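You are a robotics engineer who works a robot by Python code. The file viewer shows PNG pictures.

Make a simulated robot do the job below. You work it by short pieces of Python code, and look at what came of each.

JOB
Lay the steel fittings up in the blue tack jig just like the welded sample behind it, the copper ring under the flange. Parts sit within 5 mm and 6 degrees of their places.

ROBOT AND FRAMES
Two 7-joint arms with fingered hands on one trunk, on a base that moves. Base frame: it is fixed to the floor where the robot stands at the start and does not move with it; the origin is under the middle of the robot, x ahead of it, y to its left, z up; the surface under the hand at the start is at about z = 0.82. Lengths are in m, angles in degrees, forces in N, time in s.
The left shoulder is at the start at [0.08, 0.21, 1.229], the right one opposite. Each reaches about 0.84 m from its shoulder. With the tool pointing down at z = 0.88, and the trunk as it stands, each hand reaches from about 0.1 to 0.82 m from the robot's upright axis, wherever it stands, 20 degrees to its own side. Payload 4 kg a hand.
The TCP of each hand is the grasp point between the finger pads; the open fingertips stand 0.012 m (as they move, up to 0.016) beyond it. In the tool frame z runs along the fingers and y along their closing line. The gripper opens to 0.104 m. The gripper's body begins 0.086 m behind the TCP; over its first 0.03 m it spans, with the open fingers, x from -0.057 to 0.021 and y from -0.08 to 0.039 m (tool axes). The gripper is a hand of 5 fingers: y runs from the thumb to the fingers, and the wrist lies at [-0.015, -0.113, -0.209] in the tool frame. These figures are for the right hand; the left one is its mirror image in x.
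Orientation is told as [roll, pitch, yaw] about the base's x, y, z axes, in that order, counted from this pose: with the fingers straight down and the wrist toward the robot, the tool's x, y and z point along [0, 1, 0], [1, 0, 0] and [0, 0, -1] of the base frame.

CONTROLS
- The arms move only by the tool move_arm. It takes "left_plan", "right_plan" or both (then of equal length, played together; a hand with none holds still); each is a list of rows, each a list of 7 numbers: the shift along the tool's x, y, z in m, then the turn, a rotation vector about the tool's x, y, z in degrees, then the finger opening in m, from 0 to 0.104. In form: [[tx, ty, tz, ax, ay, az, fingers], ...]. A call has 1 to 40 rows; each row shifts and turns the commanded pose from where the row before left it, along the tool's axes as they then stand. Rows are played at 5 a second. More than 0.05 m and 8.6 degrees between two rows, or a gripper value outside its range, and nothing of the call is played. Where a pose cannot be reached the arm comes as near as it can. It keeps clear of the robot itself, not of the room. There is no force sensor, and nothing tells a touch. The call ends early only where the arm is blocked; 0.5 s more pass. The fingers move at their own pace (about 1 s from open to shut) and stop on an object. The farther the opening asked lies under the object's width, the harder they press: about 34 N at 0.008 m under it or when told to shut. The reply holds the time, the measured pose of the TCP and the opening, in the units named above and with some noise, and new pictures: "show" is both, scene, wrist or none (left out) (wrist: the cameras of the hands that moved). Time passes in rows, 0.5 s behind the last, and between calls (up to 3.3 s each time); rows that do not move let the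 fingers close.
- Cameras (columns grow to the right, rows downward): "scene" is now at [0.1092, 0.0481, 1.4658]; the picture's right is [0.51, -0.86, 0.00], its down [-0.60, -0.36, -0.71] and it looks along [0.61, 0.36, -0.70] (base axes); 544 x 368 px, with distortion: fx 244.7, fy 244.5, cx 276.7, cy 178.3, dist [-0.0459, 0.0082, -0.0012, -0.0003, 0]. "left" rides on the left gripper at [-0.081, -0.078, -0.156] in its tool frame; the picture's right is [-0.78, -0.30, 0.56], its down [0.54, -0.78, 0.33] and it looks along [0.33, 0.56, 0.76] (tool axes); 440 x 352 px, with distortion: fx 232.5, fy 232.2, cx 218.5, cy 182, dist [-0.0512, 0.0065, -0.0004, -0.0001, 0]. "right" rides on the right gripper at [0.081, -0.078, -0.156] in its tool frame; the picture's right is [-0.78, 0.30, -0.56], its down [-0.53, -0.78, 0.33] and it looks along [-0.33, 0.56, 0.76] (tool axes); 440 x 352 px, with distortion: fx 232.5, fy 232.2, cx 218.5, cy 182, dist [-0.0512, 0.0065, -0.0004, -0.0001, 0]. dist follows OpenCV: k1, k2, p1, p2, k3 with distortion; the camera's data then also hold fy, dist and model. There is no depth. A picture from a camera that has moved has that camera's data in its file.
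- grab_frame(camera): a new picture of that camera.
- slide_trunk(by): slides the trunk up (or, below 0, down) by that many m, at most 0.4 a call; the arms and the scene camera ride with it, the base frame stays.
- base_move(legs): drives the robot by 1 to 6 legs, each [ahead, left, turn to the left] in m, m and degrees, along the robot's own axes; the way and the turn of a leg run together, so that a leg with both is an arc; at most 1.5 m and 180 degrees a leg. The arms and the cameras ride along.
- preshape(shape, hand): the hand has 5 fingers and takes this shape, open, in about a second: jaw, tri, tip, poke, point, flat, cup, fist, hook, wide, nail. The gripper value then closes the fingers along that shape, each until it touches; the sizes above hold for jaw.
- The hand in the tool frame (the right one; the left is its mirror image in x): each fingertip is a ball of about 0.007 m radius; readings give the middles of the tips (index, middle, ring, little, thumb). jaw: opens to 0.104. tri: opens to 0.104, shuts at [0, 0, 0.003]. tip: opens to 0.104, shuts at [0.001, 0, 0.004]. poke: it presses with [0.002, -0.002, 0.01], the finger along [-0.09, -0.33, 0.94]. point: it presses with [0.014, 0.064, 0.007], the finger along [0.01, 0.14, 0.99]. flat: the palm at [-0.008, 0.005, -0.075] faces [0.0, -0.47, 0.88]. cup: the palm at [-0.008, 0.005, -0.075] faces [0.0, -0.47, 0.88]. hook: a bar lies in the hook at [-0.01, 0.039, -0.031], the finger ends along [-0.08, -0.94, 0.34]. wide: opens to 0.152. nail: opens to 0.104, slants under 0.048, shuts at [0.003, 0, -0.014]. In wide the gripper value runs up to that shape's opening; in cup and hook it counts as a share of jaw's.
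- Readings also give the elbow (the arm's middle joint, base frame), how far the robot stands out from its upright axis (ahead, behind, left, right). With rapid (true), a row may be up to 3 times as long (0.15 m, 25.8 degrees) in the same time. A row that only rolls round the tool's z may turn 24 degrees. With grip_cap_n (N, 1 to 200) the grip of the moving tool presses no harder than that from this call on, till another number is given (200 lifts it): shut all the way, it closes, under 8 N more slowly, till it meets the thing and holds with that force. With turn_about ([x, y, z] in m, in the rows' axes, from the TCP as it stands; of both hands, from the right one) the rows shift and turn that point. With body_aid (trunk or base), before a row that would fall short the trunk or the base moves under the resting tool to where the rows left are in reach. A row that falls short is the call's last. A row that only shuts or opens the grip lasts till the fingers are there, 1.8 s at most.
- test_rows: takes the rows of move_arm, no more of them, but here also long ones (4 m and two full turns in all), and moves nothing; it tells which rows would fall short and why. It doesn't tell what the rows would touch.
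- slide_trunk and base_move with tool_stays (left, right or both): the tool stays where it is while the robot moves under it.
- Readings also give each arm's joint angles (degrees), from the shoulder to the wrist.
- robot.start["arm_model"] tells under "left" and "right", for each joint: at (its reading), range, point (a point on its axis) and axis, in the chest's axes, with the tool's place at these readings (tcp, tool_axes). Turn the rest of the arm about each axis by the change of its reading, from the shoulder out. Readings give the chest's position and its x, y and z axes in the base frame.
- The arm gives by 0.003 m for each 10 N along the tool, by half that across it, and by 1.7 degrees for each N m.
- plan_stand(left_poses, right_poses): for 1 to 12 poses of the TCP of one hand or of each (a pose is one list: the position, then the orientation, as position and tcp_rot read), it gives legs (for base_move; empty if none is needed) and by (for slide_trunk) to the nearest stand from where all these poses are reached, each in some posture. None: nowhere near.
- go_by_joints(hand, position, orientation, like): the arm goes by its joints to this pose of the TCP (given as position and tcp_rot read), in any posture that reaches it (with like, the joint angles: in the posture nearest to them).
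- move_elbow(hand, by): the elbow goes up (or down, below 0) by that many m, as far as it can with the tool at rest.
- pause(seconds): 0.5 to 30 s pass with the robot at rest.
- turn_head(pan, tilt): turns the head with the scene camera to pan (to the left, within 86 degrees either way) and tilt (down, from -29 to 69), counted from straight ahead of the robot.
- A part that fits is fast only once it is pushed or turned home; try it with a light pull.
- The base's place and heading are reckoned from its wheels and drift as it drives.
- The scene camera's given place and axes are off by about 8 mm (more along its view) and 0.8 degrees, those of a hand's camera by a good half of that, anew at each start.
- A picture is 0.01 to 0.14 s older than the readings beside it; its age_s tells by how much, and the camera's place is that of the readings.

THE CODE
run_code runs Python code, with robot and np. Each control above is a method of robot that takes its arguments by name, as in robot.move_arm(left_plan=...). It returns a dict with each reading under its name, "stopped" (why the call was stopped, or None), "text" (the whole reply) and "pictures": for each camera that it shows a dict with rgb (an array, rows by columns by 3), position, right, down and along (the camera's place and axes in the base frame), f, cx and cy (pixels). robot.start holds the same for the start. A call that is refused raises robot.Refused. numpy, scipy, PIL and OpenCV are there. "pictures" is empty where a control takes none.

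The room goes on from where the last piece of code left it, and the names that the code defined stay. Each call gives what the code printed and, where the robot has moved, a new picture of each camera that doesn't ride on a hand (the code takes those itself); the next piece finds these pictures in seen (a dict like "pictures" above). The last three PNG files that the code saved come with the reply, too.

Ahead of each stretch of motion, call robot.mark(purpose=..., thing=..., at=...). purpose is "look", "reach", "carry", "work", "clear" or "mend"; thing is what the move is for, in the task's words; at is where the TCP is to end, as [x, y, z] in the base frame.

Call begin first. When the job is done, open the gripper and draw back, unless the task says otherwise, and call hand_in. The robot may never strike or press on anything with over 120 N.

Request:
begin()

```text
The code runs in /workdir/runs/start0.
t: 0.0
left_position: [0.1972, 0.5615, 1.0504]
left_tcp_rot: [0.0, 0.0, 0.2]
left_opening: 0.1034
left_shape: jaw
left_fingertips: [[-0.0066, 0.0585, 0.0034], [0.011, 0.059, 0.0036], [0.028, 0.0604, 0.0002], [0.0427, 0.0571, -0.0193], [-0.0006, -0.0598, 0.0016]]
left_joint angles: [-52.7, -62.6, 126.1, 97.4, 88.4, -97.6, -37.7]
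left_elbow: [-0.0911, 0.4089, 1.0798]
right_position: [0.5903, 0.0435, 1.1097]
right_tcp_rot: [-0.1, 0.1, 0.0]
right_opening: 0.1033
right_shape: jaw
right_fingertips: [[0.0065, 0.0574, 0.0026], [-0.0117, 0.0592, 0.0035], [-0.0287, 0.0594, 0.0], [-0.0435, 0.0569, -0.0187], [0.0003, -0.0589, 0.0015]]
right_joint angles: [-34.7, 66.5, 6.4, 69.7, -24.1, -101.2, 18.2]
right_elbow: [0.2964, -0.0545, 1.0921]
trunk travel left (down, up): [-0.604, 0.236]
robot x, y, heading: [0.0007, 0.0009, -0.1]
stands out: [0.667, 0.27, 0.626, 0.297]
chest position: [0.0023, 0.0017, 1.228]
chest axes: [[1.0, 0.0, -0.0016], [0.0, 1.0, -0.0019], [0.0016, 0.0019, 1.0]]
head pan, tilt: [30.6, 44.5]
at 0 s; pictures: scene
```

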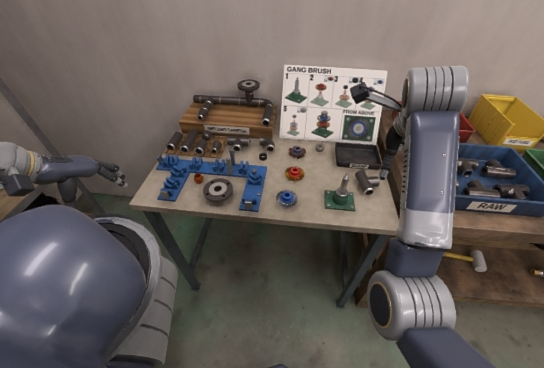

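```python
from PIL import Image
import cv2, os
print(robot.start.keys())
print(robot.start['text'])
print(robot.start['arm_model'])
p=robot.start['pictures']['scene']
print({k:v for k,v in p.items() if k!='rgb'})
def save(p,name,box=None,s=3):
    im=p['rgb'] if isinstance(p,dict) else p
    if box: im=im[box[1]:box[3],box[0]:box[2]]
    im=cv2.resize(im,None,fx=s,fy=s,interpolation=cv2.INTER_CUBIC)
    Image.fromarray(im).save(name)
save(p,'a.png',(130,60,400,240),5)
r=robot.grab_frame(camera='left'); print(r.keys()); save(r['pictures']['left'],'b.png',s=2)
r=robot.grab_frame(camera='right'); save(r['pictures']['right'],'c.png',s=2)
```

```text
dict_keys(['stopped', 'text', 't', 'left_position', 'left_tcp_rot', 'left_opening', 'left_shape', 'left_fingertips', 'left_joint angles', 'left_elbow', 'right_position', 'right_tcp_rot', 'right_opening', 'right_shape', 'right_fingertips', 'right_joint angles', 'right_elbow', 'trunk travel left (down, up)', 'robot x, y, heading', 'stands out', 'chest position', 'chest axes', 'head pan, tilt', 'pictures', 'arm_model'])
t: 0.0
left_position: [0.1972, 0.5615, 1.0504]
left_tcp_rot: [0.0, 0.0, 0.2]
left_opening: 0.1034
left_shape: jaw
left_fingertips: [[-0.0066, 0.0585, 0.0034], [0.011, 0.059, 0.0036], [0.028, 0.0604, 0.0002], [0.0427, 0.0571, -0.0193], [-0.0006, -0.0598, 0.0016]]
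left_joint angles: [-52.7, -62.6, 126.1, 97.4, 88.4, -97.6, -37.7]
left_elbow: [-0.0911, 0.4089, 1.0798]
right_position: [0.5903, 0.0435, 1.1097]
right_tcp_rot: [-0.1, 0.1, 0.0]
right_opening: 0.1033
right_shape: jaw
right_fingertips: [[0.0065, 0.0574, 0.0026], [-0.0117, 0.0592, 0.0035], [-0.0287, 0.0594, 0.0], [-0.0435, 0.0569, -0.0187], [0.0003, -0.0589, 0.0015]]
right_joint angles: [-34.7, 66.5, 6.4, 69.7, -24.1, -101.2, 18.2]
right_elbow: [0.2964, -0.0545, 1.0921]
trunk travel left (down, up): [-0.604, 0.236]
robot x, y, heading: [0.0007, 0.0009, -0.1]
stands out: [0.667, 0.27, 0.626, 0.297]
chest position: [0.0023, 0.0017, 1.228]
chest axes: [[1.0, 0.0, -0.0016], [0.0, 1.0, -0.0019], [0.0016, 0.0019, 1.0]]
head pan, tilt: [30.6, 44.5]
{'left': {'at': [-52.74, -62.62, 126.14, 97.4, 88.44, -97.62, -37.7], 'range': [[-107.0, 107.0], [-66.0, 124.0], [-147.0, 147.0], [2.0, 147.0], [-164.0, 164.0], [-115.0, 115.0], [-172.0, 172.0]], 'point': [[0.0779, 0.2075, 0.0706], [0.078, 0.2077, 0.0006], [0.0297, 0.2713, -0.0407], [-0.0926, 0.4059, -0.1477], [-0.0311, 0.4483, -0.0842], [0.0797, 0.572, 0.0343], [0.122, 0.5723, -0.0215]], 'axis': [[-0.0016, -0.0019, 1.0], [-0.7959, -0.6054, -0.0024], [0.5369, -0.7077, 0.4593], [0.6954, 0.0629, -0.7159], [-0.5429, -0.6067, -0.5807], [0.4896, -0.7904, 0.3681], [-0.6044, -0.0033, 0.7967]], 'slides': [False, False, False, False, False, False, False], 'tcp': [0.1939, 0.5578, -0.1746], 'tool_axes': [[-0.003, 1.0, 0.0018], [1.0, 0.003, 0.0032], [0.0032, 0.0018, -1.0]]}, 'right': {'at': [-34.7, 66.51, 6.4, 69.66, -24.09, -101.19, 18.24], 'range': [[-107.0, 107.0], [-66.0, 124.0], [-147.0, 147.0], [2.0, 147.0], [-164.0, 164.0], [-115.0, 115.0], [-172.0, 172.0]], 'point': [[0.0779, -0.2125, 0.0698], [0.078, -0.2123, -0.0002], [0.1459, -0.1653, -0.0358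], [0.2967, -0.0581, -0.1373], [0.3453, -0.0377, -0.0546], [0.4729, 0.0247, 0.0918], [0.5152, 0.0248, 0.036]], 'axis': [[0.0016, 0.0019, -1.0], [0.5693, -0.8221, -0.0007], [0.7547, 0.5229, -0.3963], [0.5294, -0.8421, -0.103], [0.6257, 0.3055, 0.7177], [0.2494, -0.9502, 0.187], [0.6036, 0.0015, -0.7973]], 'slides': [False, False, False, False, False, False, False], 'tcp': [0.5869, 0.0401, -0.1172], 'tool_axes': [[0.0001, 1.0, 0.002], [1.0, -0.0001, 0.0022], [0.0022, 0.002, -1.0]]}}
{'position': array([0.1092, 0.0481, 1.4658]), 'right': array([ 5.084e-01, -8.611e-01,  8.000e-04]), 'down': array([-0.6048, -0.3578, -0.7115]), 'along': array([ 0.613 ,  0.3612, -0.7027]), 'f': 244.7, 'cx': 276.7, 'cy': 178.3, 'fy': 244.5, 'dist': array([-0.0459,  0.0082, -0.0012, -0.0003,  0.    ]), 'model': 'radial', 'age_s': 0.122}
dict_keys(['stopped', 'text', 'taken', 'pictures'])
at 0 s; pictures: a.png, b.png, c.png
```

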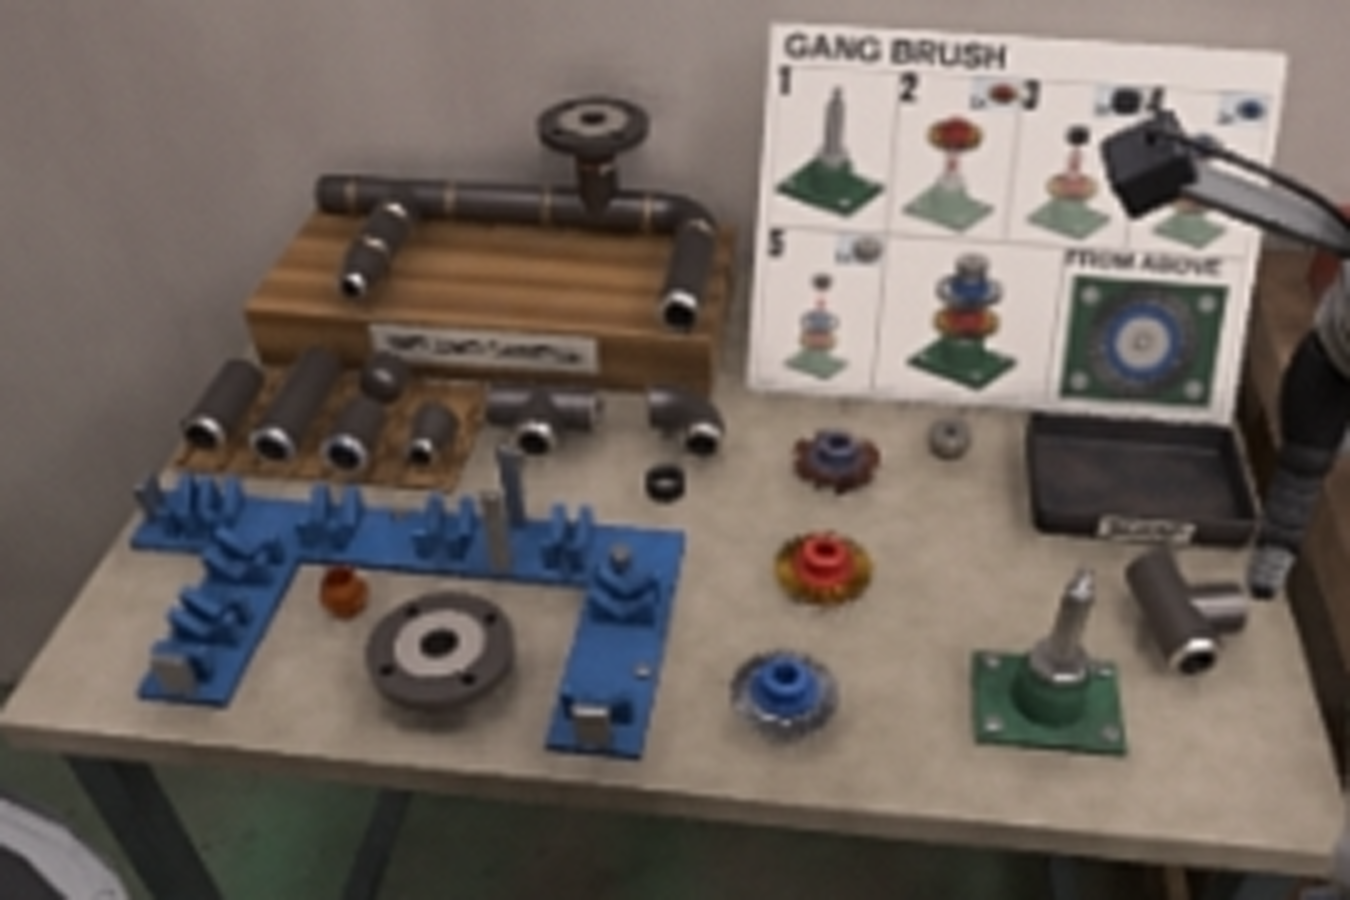

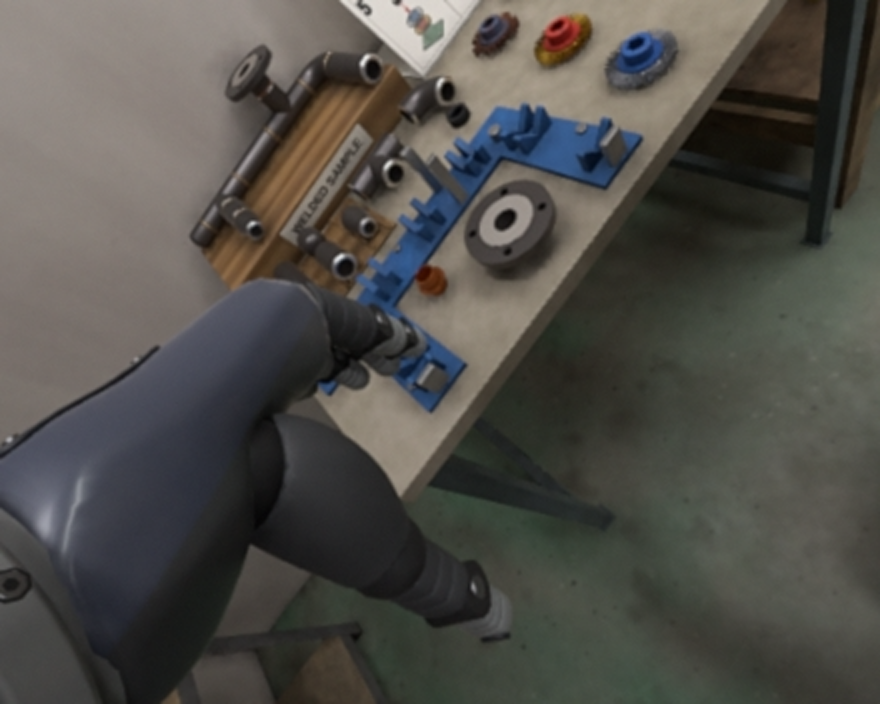

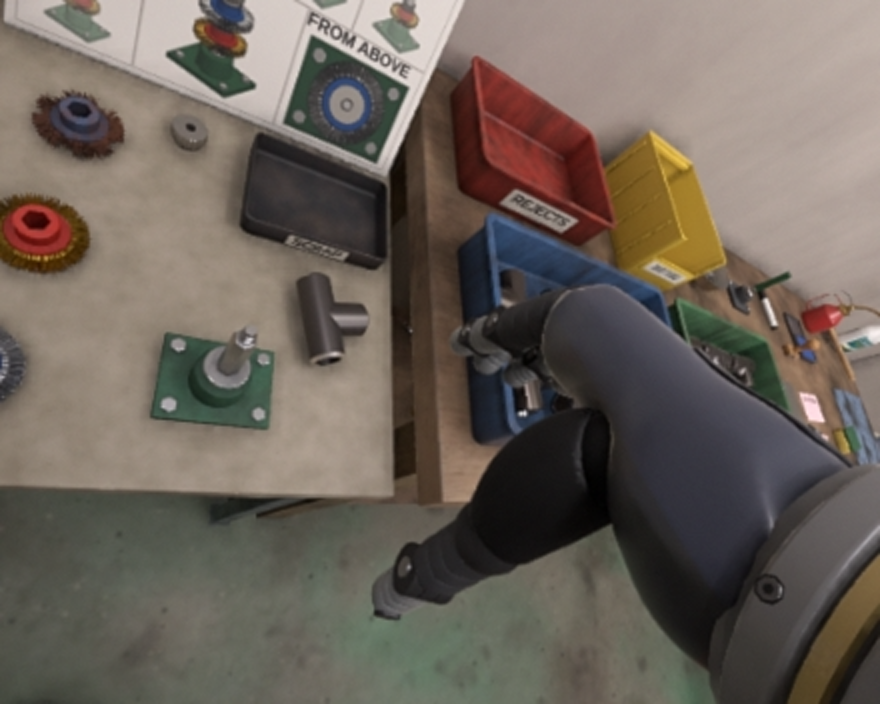

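```python
from scipy.spatial.transform import Rotation as Rot
from PIL import ImageDraw
np.set_printoptions(precision=4,suppress=True,linewidth=160)
def grab(cam,n=8):
    ims=[];ps=[]
    for i in range(n):
        p=robot.grab_frame(camera=cam)['pictures'][cam]; ims.append(p['rgb'].astype(float)); ps.append(p)
    q=dict(ps[-1]); q['rgb']=np.clip(np.mean(ims,0)+.5,0,255).astype(np.uint8)
    for k in('position','right','down','along'): q[k]=np.mean([x[k] for x in ps],0)
    q['cam']=cam
    return q
def camR(p):
    R=np.array([p['right'],p['down'],p['along']]).T
    u,s,v=np.linalg.svd(R); return u@v
def Kof(p): return np.array([[p['f'],0,p['cx']],[0,p.get('fy',p['f']),p['cy']],[0,0,1.]])
def proj(p,X):
    X=np.asarray(X,float); c=(X-p['position'])@camR(p)
    x=c[...,0]/c[...,2]; y=c[...,1]/c[...,2]; k1,k2,p1,p2,k3=p['dist']; r2=x*x+y*y
    f=1+k1*r2+k2*r2*r2+k3*r2**3
    xd=x*f+2*p1*x*y+p2*(r2+2*x*x); yd=y*f+p1*(r2+2*y*y)+2*p2*x*y
    return np.stack([p['f']*xd+p['cx'],p.get('fy',p['f'])*yd+p['cy']],-1)
def ray(p,uv):
    n=cv2.undistortPointsIter(np.array(uv,float).reshape(-1,1,2),Kof(p),np.array(p['dist']),None,None,(3,50,1e-9)).reshape(2)
    d=camR(p)@np.array([n[0],n[1],1]); return d/np.linalg.norm(d)
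def onz(p,uv,z):
    d=ray(p,uv); return p['position']+d*(z-p['position'][2])/d[2]
def tri(obs):
    A=np.zeros((3,3));b=np.zeros(3)
    for p,uv in obs:
        d=ray(p,uv);M=np.eye(3)-np.outer(d,d);A+=M;b+=M@p['position']
    X=np.linalg.solve(A,b)
    return X,[np.round(proj(p,X)-uv,1) for p,uv in obs]
def ortho(p,z,xr,yr,res=0.0005,name=None,grid=0.05):
    xs=np.arange(xr[1],xr[0],-res); ys=np.arange(yr[1],yr[0],-res)
    X=np.stack([*np.meshgrid(xs,ys,indexing='ij'),np.full((len(xs),len(ys)),z)],-1)
    uv=proj(p,X).astype(np.float32)
    im=cv2.remap(p['rgb'],uv[...,0],uv[...,1],cv2.INTER_CUBIC)
    if name:
        I=Image.fromarray(im);d=ImageDraw.Draw(I,'RGBA')
        for x in np.arange(np.ceil(xr[0]/grid)*grid,xr[1],grid):
            v=(xr[1]-x)/res; d.line([0,v,im.shape[1],v],fill=(255,255,0,70)); d.text((2,v),'%.3f'%x,fill=(255,255,0,255))
        for y in np.arange(np.ceil(yr[0]/grid)*grid,yr[1],grid):
            u=(yr[1]-y)/res; d.line([u,0,u,im.shape[0]],fill=(255,255,0,70)); d.text((u+2,2),'%.3f'%y,fill=(255,255,0,255))
        I.save(name)
    return im
S0=grab('scene',16); L0=grab('left',16); R0=grab('right',16)
ortho(S0,0.82,(0.35,0.95),(0.0,0.85),0.0007,'a.png')
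ortho(L0,0.82,(0.35,0.95),(0.0,0.85),0.0007,'b.png')
save(S0,'c.png',(145,70,295,220),8)
```

```text
at 0 s; pictures: a.png, b.png, c.png
```

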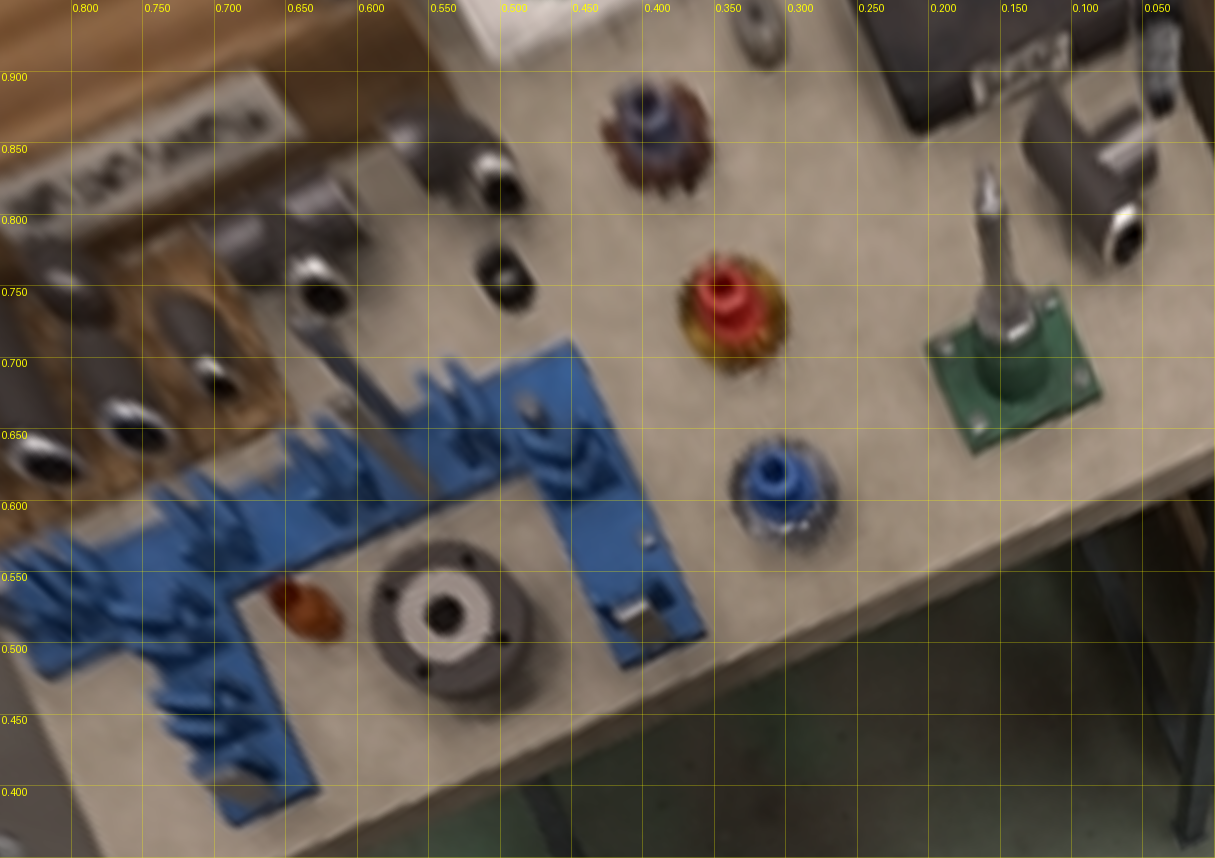

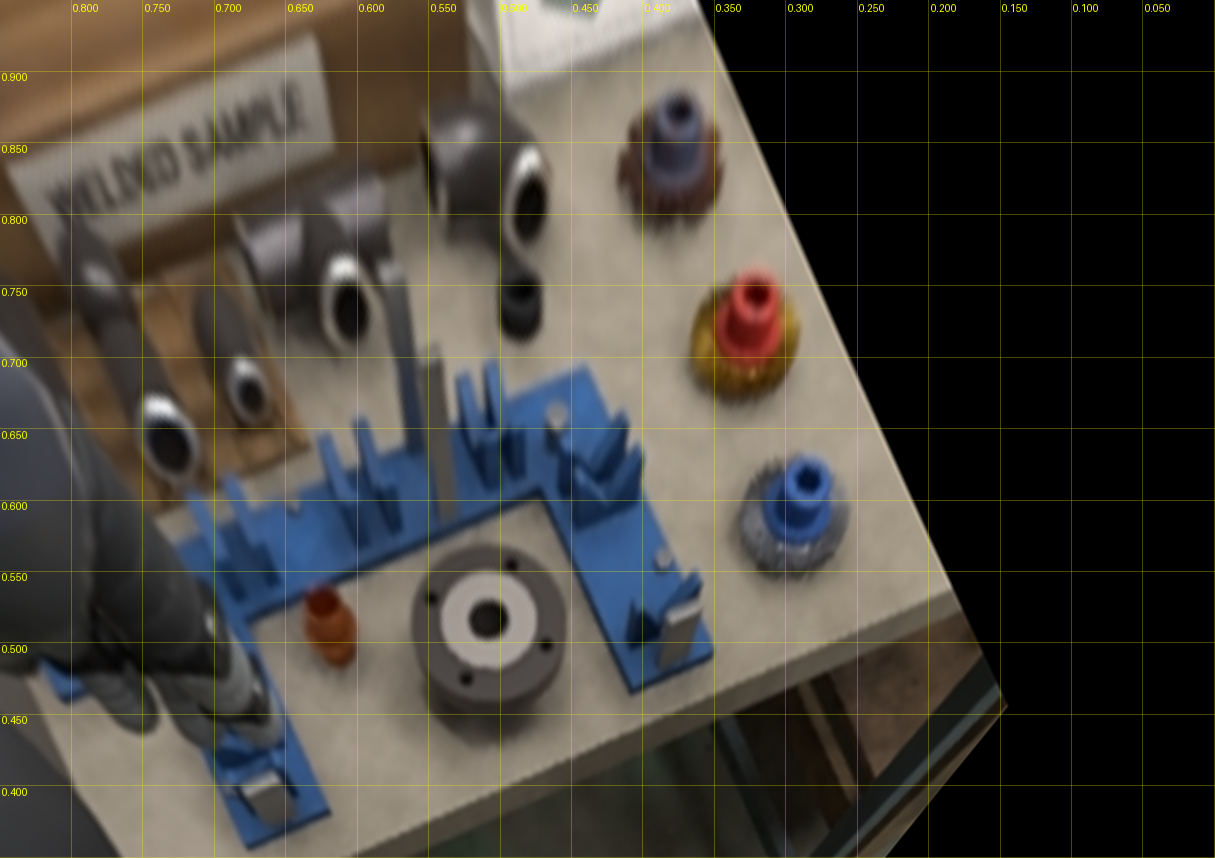

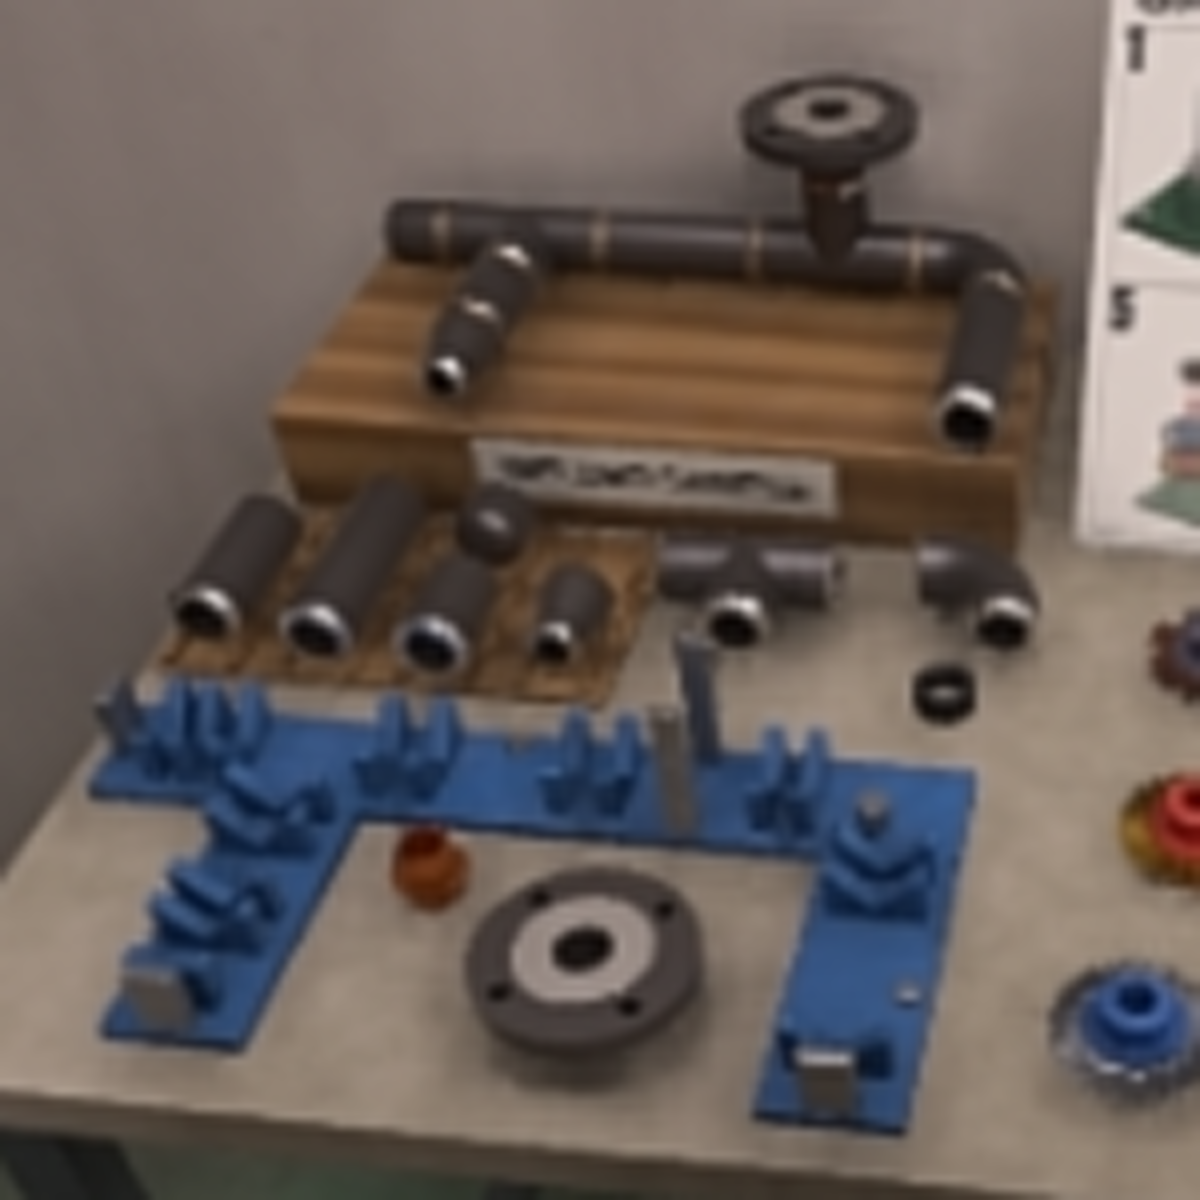

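```python
TH=np.radians(23.0)
def ab(X): 
    X=np.asarray(X); return np.array([X[0]*np.cos(TH)+X[1]*np.sin(TH),-X[0]*np.sin(TH)+X[1]*np.cos(TH),X[2]])
print('left bench leg',ab(onz(L0,(178,315),0)))
print('table legs',ab(onz(L0,(303,260),0)),ab(onz(L0,(409,121),0)), ab(onz(S0,(195,289),0)),ab(onz(S0,(340,305),0)))
print('table corners',ab(onz(S0,(130,204),0.82)),ab(onz(S0,(398,229),0.82)),ab(onz(R0,(196,246),0.82)))
print('wall floor',ab(onz(S0,(100,194),0)),ab(onz(S0,(128,197),0)),ab(onz(L0,(150,297),0)))
im=(255*(S0['rgb']/255.)**0.7).astype(np.uint8)
save(im,'a.png',(0,40,220,300),4)
save(L0,'b.png',(80,0,340,220),5)
save(R0,'c.png',(120,100,220,200),8)
```

```text
left bench leg [0.9268 1.326  0.    ]
table legs [0.5852 0.5518 0.    ] [ 0.6052 -0.2762  0.    ] [0.6036 0.5509 0.    ] [ 0.6263 -0.2934  0.    ]
table corners [0.5754 0.5707 0.82  ] [ 0.5928 -0.3204  0.82  ] [ 0.5842 -0.3277  0.82  ]
wall floor [1.217 1.601 0.   ] [1.2196 1.3499 0.    ] [1.18   1.4574 0.    ]
at 0 s; pictures: a.png, b.png, c.png
```

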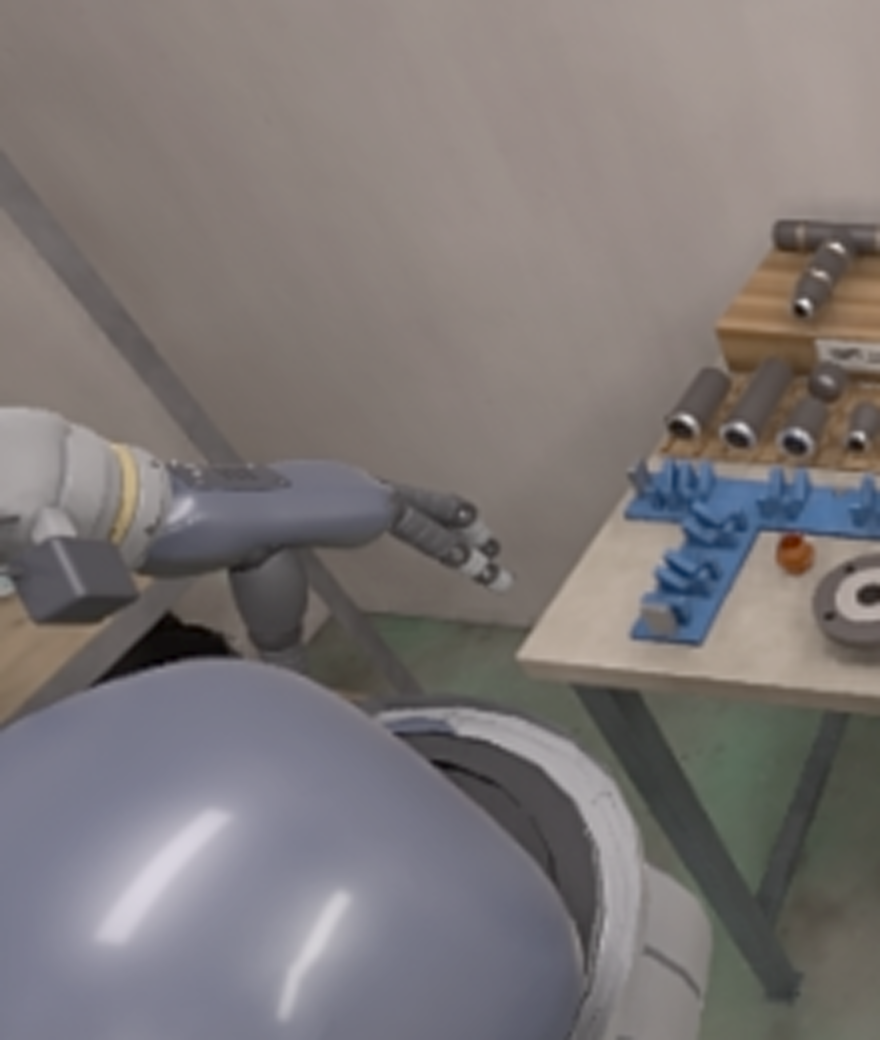

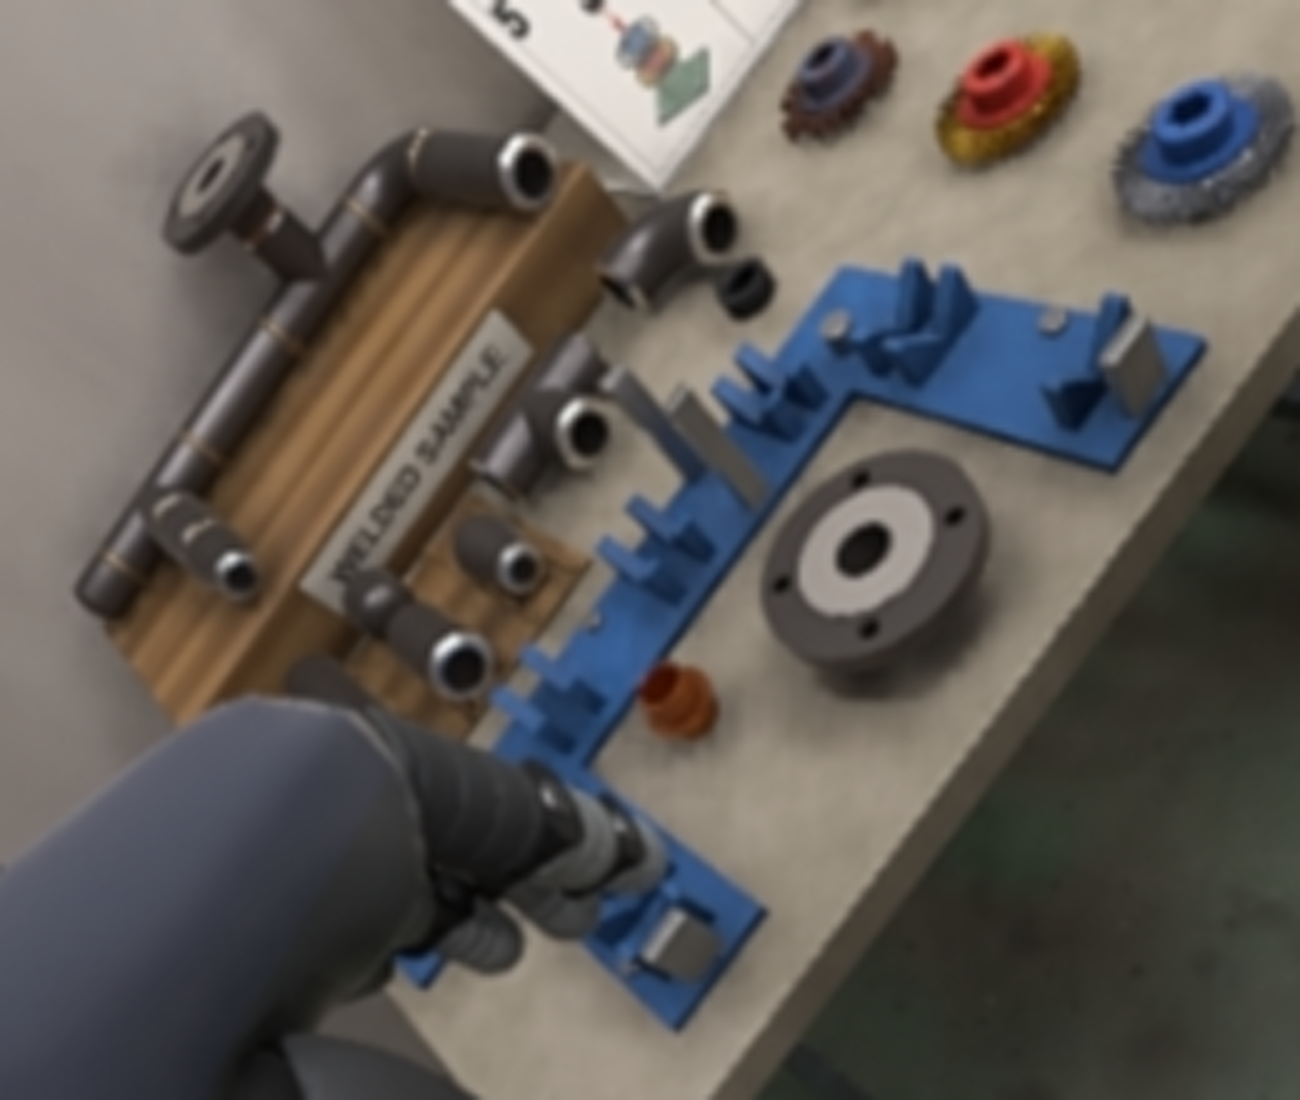

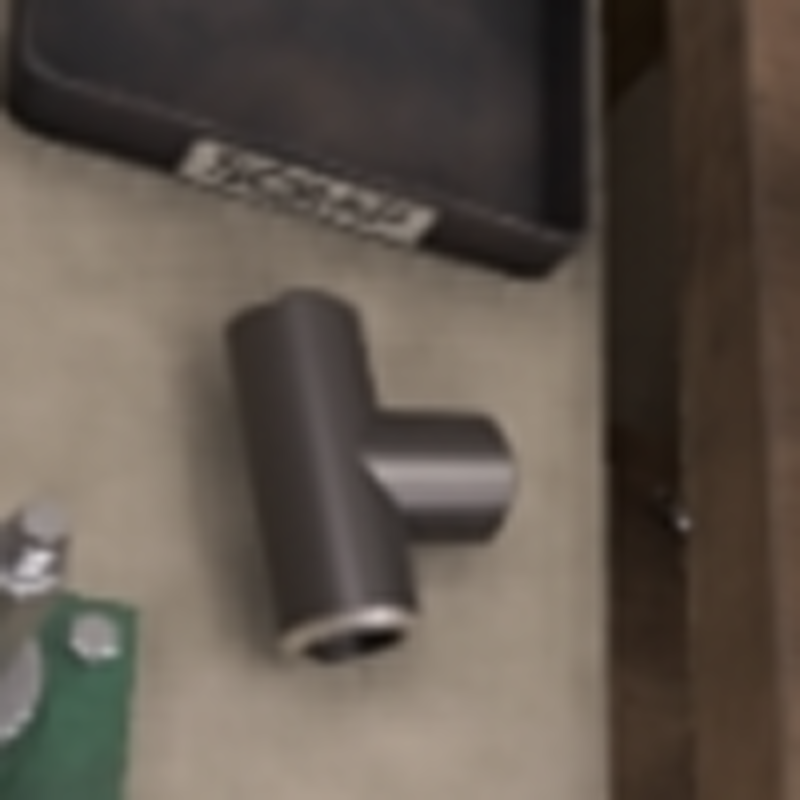

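```python
from scipy.optimize import least_squares
AM=robot.start['arm_model']
def fk(hand,q,elbow=False):
    m=AM[hand]; T=np.eye(4); el=None
    for i in range(7):
        R=Rot.from_rotvec(np.array(m['axis'][i])/np.linalg.norm(m['axis'][i])*np.radians(q[i]-m['at'][i])).as_matrix()
        p=np.array(m['point'][i]); Ti=np.eye(4); Ti[:3,:3]=R; Ti[:3,3]=p-R@p
        if i==3: el=T[:3,:3]@p+T[:3,3]
        T=T@Ti
    P=T[:3,:3]@np.array(m['tcp'])+T[:3,3]; R=T[:3,:3]@np.array(m['tool_axes']).T
    return (P,R,el) if elbow else (P,R)
R_DOWN=np.array([[0,1,0],[1,0,0],[0,0,-1.]]).T
def Rrpy(r): return Rot.from_euler('xyz',r,degrees=True).as_matrix()@R_DOWN
def rpyR(R): return Rot.from_matrix(R@R_DOWN.T).as_euler('xyz',degrees=True)
def ik(hand,P,R,q0=None,w=0.0002):
    m=AM[hand]; rg=np.array(m['range']); q0=np.array(m['at'] if q0 is None else q0,float)
    def f(q):
        p,r=fk(hand,q); return np.r_[(p-P),0.2*Rot.from_matrix(r@R.T).as_rotvec(),w*np.radians(q-q0)]
    s=least_squares(f,np.clip(q0,rg[:,0]+3,rg[:,1]-3),bounds=(rg[:,0]+2,rg[:,1]-2),max_nfev=60)
    return s.x,np.linalg.norm(s.fun[:6])
TH=np.radians(24.0)
def c8(u,v): return (145+(u+.5)/8-.5,70+(v+.5)/8-.5)
def l5(u,v): return (80+(u+.5)/5-.5,(v+.5)/5-.5)
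pts={'jig FR':((908,1128),(1205,343)),'jig FR2':((757,1112),(1115,465)),'jig BR':((975,772),(843,267)),'jig FL':((103,1030),(678,1027)),'jig FL2':((243,1045),(765,910)),
'flange':((582,947),(865,548)),'sflange':((828,108),(210,175)),'spipe':((968,423),(535,172)),'sred':((443,378),(238,576)),
'elbow':((1003,627),(718,228)),'teeA':((735,627),(588,433)),'red':((552,650),(522,568)),'short':((432,648),(464,665)),'ring':((422,840),(657,685)),'pin':((872,803),(835,325))}
for k,(s,l) in pts.items():
    X,e=tri([(S0,c8(*s)),(L0,l5(*l))]); print(k,ab(X),e)
```

```text
jig FR [0.6018 0.1171 0.8195] [array([-0.3,  2.2]), array([-2.9, -2.1])]
jig FR2 [0.6    0.1799 0.8225] [array([-0.3,  2.3]), array([-3. , -2.2])]
jig BR [0.8194 0.1193 0.8227] [array([0.1, 1.8]), array([-2.3, -1.4])]
jig FL [0.6105 0.4728 0.8208] [array([-0.4,  2.3]), array([-3. , -2.3])]
jig FL2 [0.6129 0.4106 0.8172] [array([-0.4,  2.3]), array([-2.9, -2.2])]
flange [0.6548 0.264  0.8542] [array([-0.1,  2.1]), array([-2.9, -1.9])]
sflange [1.1943 0.2524 0.9886] [array([0.5, 1.3]), array([-1.9, -0.6])]
spipe [1.0152 0.1483 0.8967] [array([0.4, 1.6]), array([-2.2, -1. ])]
sred [1.0389 0.4485 0.8929] [array([0.5, 1.1]), array([-1.7, -0.4])]
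elbow [0.9205 0.1184 0.8342] [array([0.3, 1.7]), array([-2.3, -1.2])]
teeA [0.9085 0.2583 0.8319] [array([0.3, 1.5]), array([-2.1, -1. ])]
red [0.8724 0.3451 0.8385] [array([0.3, 1.4]), array([-1.9, -0.8])]
short [0.8683 0.4079 0.8365] [array([0.4, 1.5]), array([-2.2, -0.9])]
ring [0.7191 0.359  0.8457] [array([0.1, 1.9]), array([-2.7, -1.5])]
pin [0.7764 0.1616 0.8379] [array([0.1, 1.7]), array([-2.3, -1.3])]
at 0 s; pictures: none, as the robot has not moved
```

```python
def Rz(d): return Rot.from_euler('z',d,degrees=True).as_matrix()
def Ry(d): return Rot.from_euler('y',d,degrees=True).as_matrix()
def Rx(d): return Rot.from_euler('x',d,degrees=True).as_matrix()
poses={'pipeL':((0.90,0.53,0.84),{'right':90,'left':-90}),'cap':((0.95,0.41,0.84),{'right':90,'left':90}),'capJ':((0.78,0.53,0.855),{'right':0,'left':0}),
'teeA':((0.94,0.26,0.835),{'right':90,'left':-90}),'teeAJ':((0.76,0.445,0.855),{'right':90,'left':-90}),'elbow':((0.95,0.13,0.835),{'right':-45,'left':-45}),'elbowJ':((0.77,0.16,0.855),{'right':-45,'left':-45}),
'longJ':((0.68,0.15,0.855),{'right':90,'left':-90}),'redJ':((0.65,0.445,0.855),{'right':90,'left':-90}),'flange':((0.655,0.264,0.85),{'right':0,'left':0}),'flangeJ':((0.78,0.25,0.96),{'right':0,'left':0}),'teeB':((0.77,-0.25,0.835),{'right':100})}
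seeds={'right':[AM['right']['at'],[0,30,0,90,0,-60,0],[20,40,-40,80,30,-60,30]],'left':[AM['left']['at'],[0,-20,60,90,0,-60,0]]}
m=AM['left']; print(fk('left',m['at']))
for st in [(0.27,0.25,1.228),(0.27,0.33,1.228),(0.27,0.33,1.15)]:
    print(st)
    for k,(P,ys) in poses.items():
        s=''
        for h,y in ys.items():
            best=min((ik(h,np.array(P)-st,Rrpy([0,0,y]),q0) for q0 in seeds[h]),key=lambda t:round(t[1],3))
            s+=' %s %.3f %s'%(h,best[1],np.round(best[0]).astype(int))
        print('  ',k,s)
```

```text
(array([ 0.1939,  0.5578, -0.1746]), array([[-0.003 ,  1.    ,  0.0032],
       [ 1.    ,  0.003 ,  0.0018],
       [ 0.0018,  0.0032, -1.    ]]))
(0.27, 0.25, 1.228)
   pipeL  right 0.076 [-37  72  58   4 -18 -43 -75] left 0.016 [  17   72   47    4  -12  -85 -115]
   cap  right 0.065 [-26  72  56   4 -15 -51 -84] left 0.024 [-16  71  15   4 -50 -82 111]
   capJ  right 0.000 [-56  71  -2   7 -33 -60  70] left 0.000 [-14  18  36  97   4 -77 -23]
   teeA  right 0.030 [-12  71  38   4   1 -66 -93] left 0.028 [-10  71  51   4 -11 -67 -96]
   teeAJ  right 0.000 [-38  51  10  43  24 -75 -62] left 0.000 [   2   35   19   70   27 -113  -98]
   elbow  right 0.000 [-19  55   5  31 -38 -71  68] left 0.010 [-25  70  33   4 -12 -39 -34]
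   elbowJ  right 0.000 [-38  25  11  85 -40 -95  64] left 0.000 [-66  40  58  78 -11 -71 -38]
   longJ  right 0.000 [ -15   19   20   93   33 -110  -81] left 0.000 [-60  34  47  81  11 -94 -72]
   redJ  right 0.000 [-45  33   4  72  25 -80 -47] left 0.000 [  41   17  -28   96   49 -113  -85]
   flange  right 0.000 [-45   7  -2 105 -26 -86  43] left 0.000 [-105    6   66  110  -27  -82   35]
   flangeJ  right 0.000 [-37  34   7  94 -22 -94  22] left 0.000 [-67  45  51  95 -41 -83   3]
   teeB  right 0.022 [  40   72   34    4  -11 -100 -143]
(0.27, 0.33, 1.228)
   pipeL  right 0.046 [-30  72  49   4  -9 -52 -79] left 0.004 [   9   71   46    4   -9  -84 -109]
   cap  right 0.046 [-18  72  42   4  -2 -59 -89] left 0.040 [-22  72  10   4 -43 -82 117]
   capJ  right 0.000 [-48  49  -9  47 -24 -74  57] left 0.000 [-26  15  32  99  -3 -75  -8]
   teeA  right 0.024 [ -4  71  40   4  -1 -71 -99] left 0.038 [-17  71  40   4   0 -61 -90]
   teeAJ  right 0.000 [-33  42  12  58  26 -85 -66] left 0.000 [ -11   34   22   73   26 -108  -90]
   elbow  right 0.000 [-13  50  10  40 -38 -68  57] left 0.037 [-32  70  35   4 -19 -32 -24]
   elbowJ  right 0.000 [-31  19  15  93 -37 -90  53] left 0.000 [-69  50  60  65 -23 -62 -32]
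   longJ  right 0.000 [  19   20   -8   91   43 -113  -86] left 0.000 [-64  42  45  69   6 -85 -67]
   redJ  right 0.000 [-38  24   5  85  28 -88 -53] left 0.000 [ -19   14   26   99   34 -113  -83]
   flange  right 0.000 [-37  -3   3 115 -20 -80  32] left 0.000 [-91  18  46  98 -37 -81  39]
   flangeJ  right 0.000 [-30  29  12 102 -16 -95  10] left 0.000 [-73  53  54  83 -52 -77  12]
   teeB  right 0.056 [  45   73   43    4  -23  -96 -149]
(0.27, 0.33, 1.15)
   pipeL  right 0.034 [-30  79  43   4  -7 -60 -74] left 0.000 [   5   72   37   19    1  -98 -104]
   cap  right 0.034 [-18  79  44   4  -6 -67 -84] left 0.029 [-23  79   8   4 -41 -91 113]
   capJ  right 0.000 [-51  53  -1  54 -28 -83  49] left 0.000 [-23  24  29 106  -7 -90 -11]
   teeA  right 0.012 [ -4  78  36   4   1 -80 -94] left 0.026 [-17  78  40   4  -2 -69 -85]
   teeAJ  right 0.000 [-34  48  13  65  24 -95 -61] left 0.000 [   5   39   -3   79   43 -113  -73]
   elbow  right 0.000 [-14  54  11  49 -37 -79  50] left 0.022 [-32  78  30   4 -17 -41 -21]
   elbowJ  right 0.000 [ -31   27   15   99  -40 -101   44] left 0.000 [-69  56  57  72 -27 -73 -32]
   longJ  right 0.000 [  41   33  -37   97   63 -113  -66] left 0.000 [-61  47  39  75   5 -96 -61]
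   redJ  right 0.000 [ -38   32    6   91   28 -100  -47] left 0.000 [  30   25  -32  106   56 -113  -60]
   flange  right 0.000 [-38   7   4 123 -20 -98  25] left 0.000 [-88  28  44 105 -43 -91  28]
   flangeJ  right 0.000 [ -29   42   11  104  -19 -108    6] left 0.000 [-72  64  52  84 -59 -84   7]
   teeB  right 0.046 [  45   80   41    4  -21 -104 -146]
at 0 s; pictures: none, as the robot has not moved
```

```python
robot.mark(purpose='look',thing='blue tack jig',at=[0.59,0.04,1.11])
r=robot.turn_head(pan=0,tilt=58); print(r['text'])
S1=grab('scene',16); save(S1,'a.png',s=2.5)
print({k:v for k,v in S1.items() if k!='rgb'})
```

```text
t: 1.4
left_position: [0.1974, 0.5613, 1.0506]
left_tcp_rot: [-0.1, 0.1, 0.2]
left_opening: 0.1034
left_shape: jaw
left_fingertips: [[-0.0066, 0.0585, 0.0034], [0.011, 0.059, 0.0036], [0.028, 0.0604, 0.0002], [0.0427, 0.0571, -0.0193], [-0.0006, -0.0598, 0.0016]]
left_joint angles: [-52.8, -62.7, 126.1, 97.4, 88.5, -97.6, -37.6]
left_elbow: [-0.0918, 0.4085, 1.0815]
right_position: [0.5905, 0.0437, 1.1094]
right_tcp_rot: [-0.2, 0.1, 0.0]
right_opening: 0.1033
right_shape: jaw
right_fingertips: [[0.0065, 0.0574, 0.0026], [-0.0117, 0.0592, 0.0035], [-0.0287, 0.0594, 0.0], [-0.0435, 0.0569, -0.0187], [0.0003, -0.0589, 0.0015]]
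right_joint angles: [-34.7, 66.5, 6.4, 69.5, -24.1, -101.2, 18.3]
right_elbow: [0.2964, -0.0545, 1.0921]
trunk travel left (down, up): [-0.604, 0.236]
robot x, y, heading: [0.0007, 0.0009, -0.1]
stands out: [0.667, 0.27, 0.626, 0.297]
chest position: [0.0023, 0.0017, 1.228]
chest axes: [[1.0, 0.0, -0.0016], [0.0, 1.0, -0.0019], [0.0016, 0.0019, 1.0]]
head pan, tilt: [0.1, 58.1]
{'position': array([0.1067, 0.0028, 1.4464]), 'right': array([ 0.0011, -1.    ,  0.0019]), 'down': array([-0.8494, -0.0019, -0.5277]), 'along': array([ 0.5277, -0.001 , -0.8494]), 'f': 244.7, 'cx': 276.7, 'cy': 178.3, 'fy': 244.5, 'dist': array([-0.0459,  0.0082, -0.0012, -0.0003,  0.    ]), 'model': 'radial', 'age_s': 0.11, 'cam': 'scene'}
at 1 s; pictures: scene, a.png
```

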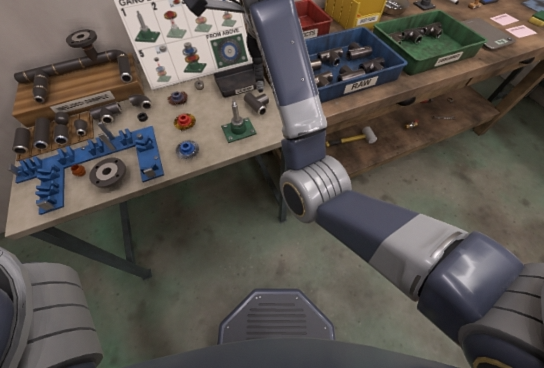

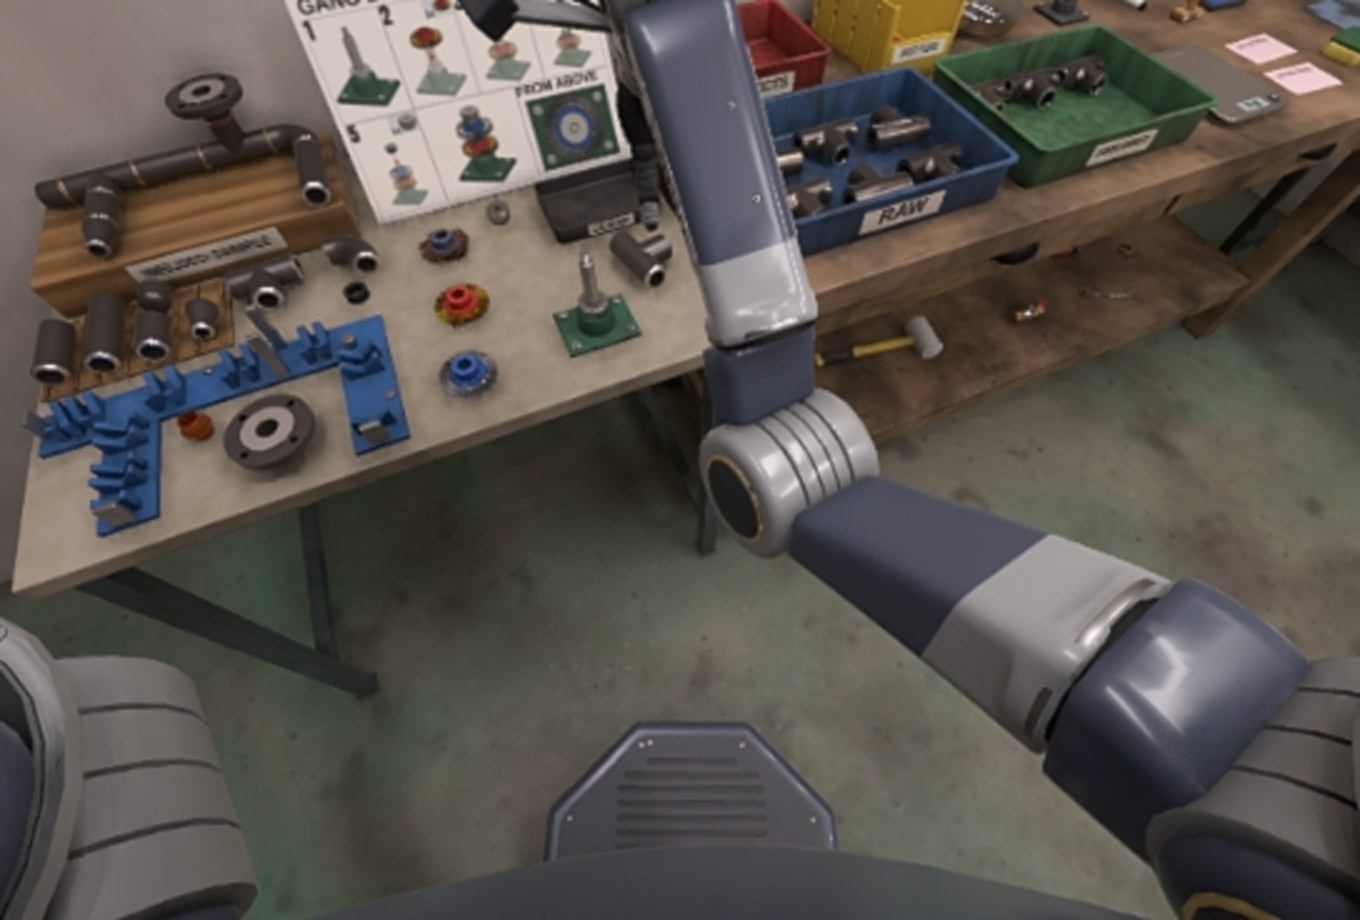

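```python
save(R0,'a.png',(130,90,290,260),6)
save(S0,'b.png',(340,120,544,250),6)
def r8(u,v): return (120+(u+.5)/8-.5,100+(v+.5)/8-.5)
for uv in [(345,635),(292,318),(505,472)]: print(ab(onz(R0,r8(*uv),0.837)))
```

```text
[ 0.7093 -0.2517  0.837 ]
[ 0.7989 -0.2322  0.837 ]
[ 0.768  -0.2964  0.837 ]
at 1 s; pictures: a.png, b.png
```

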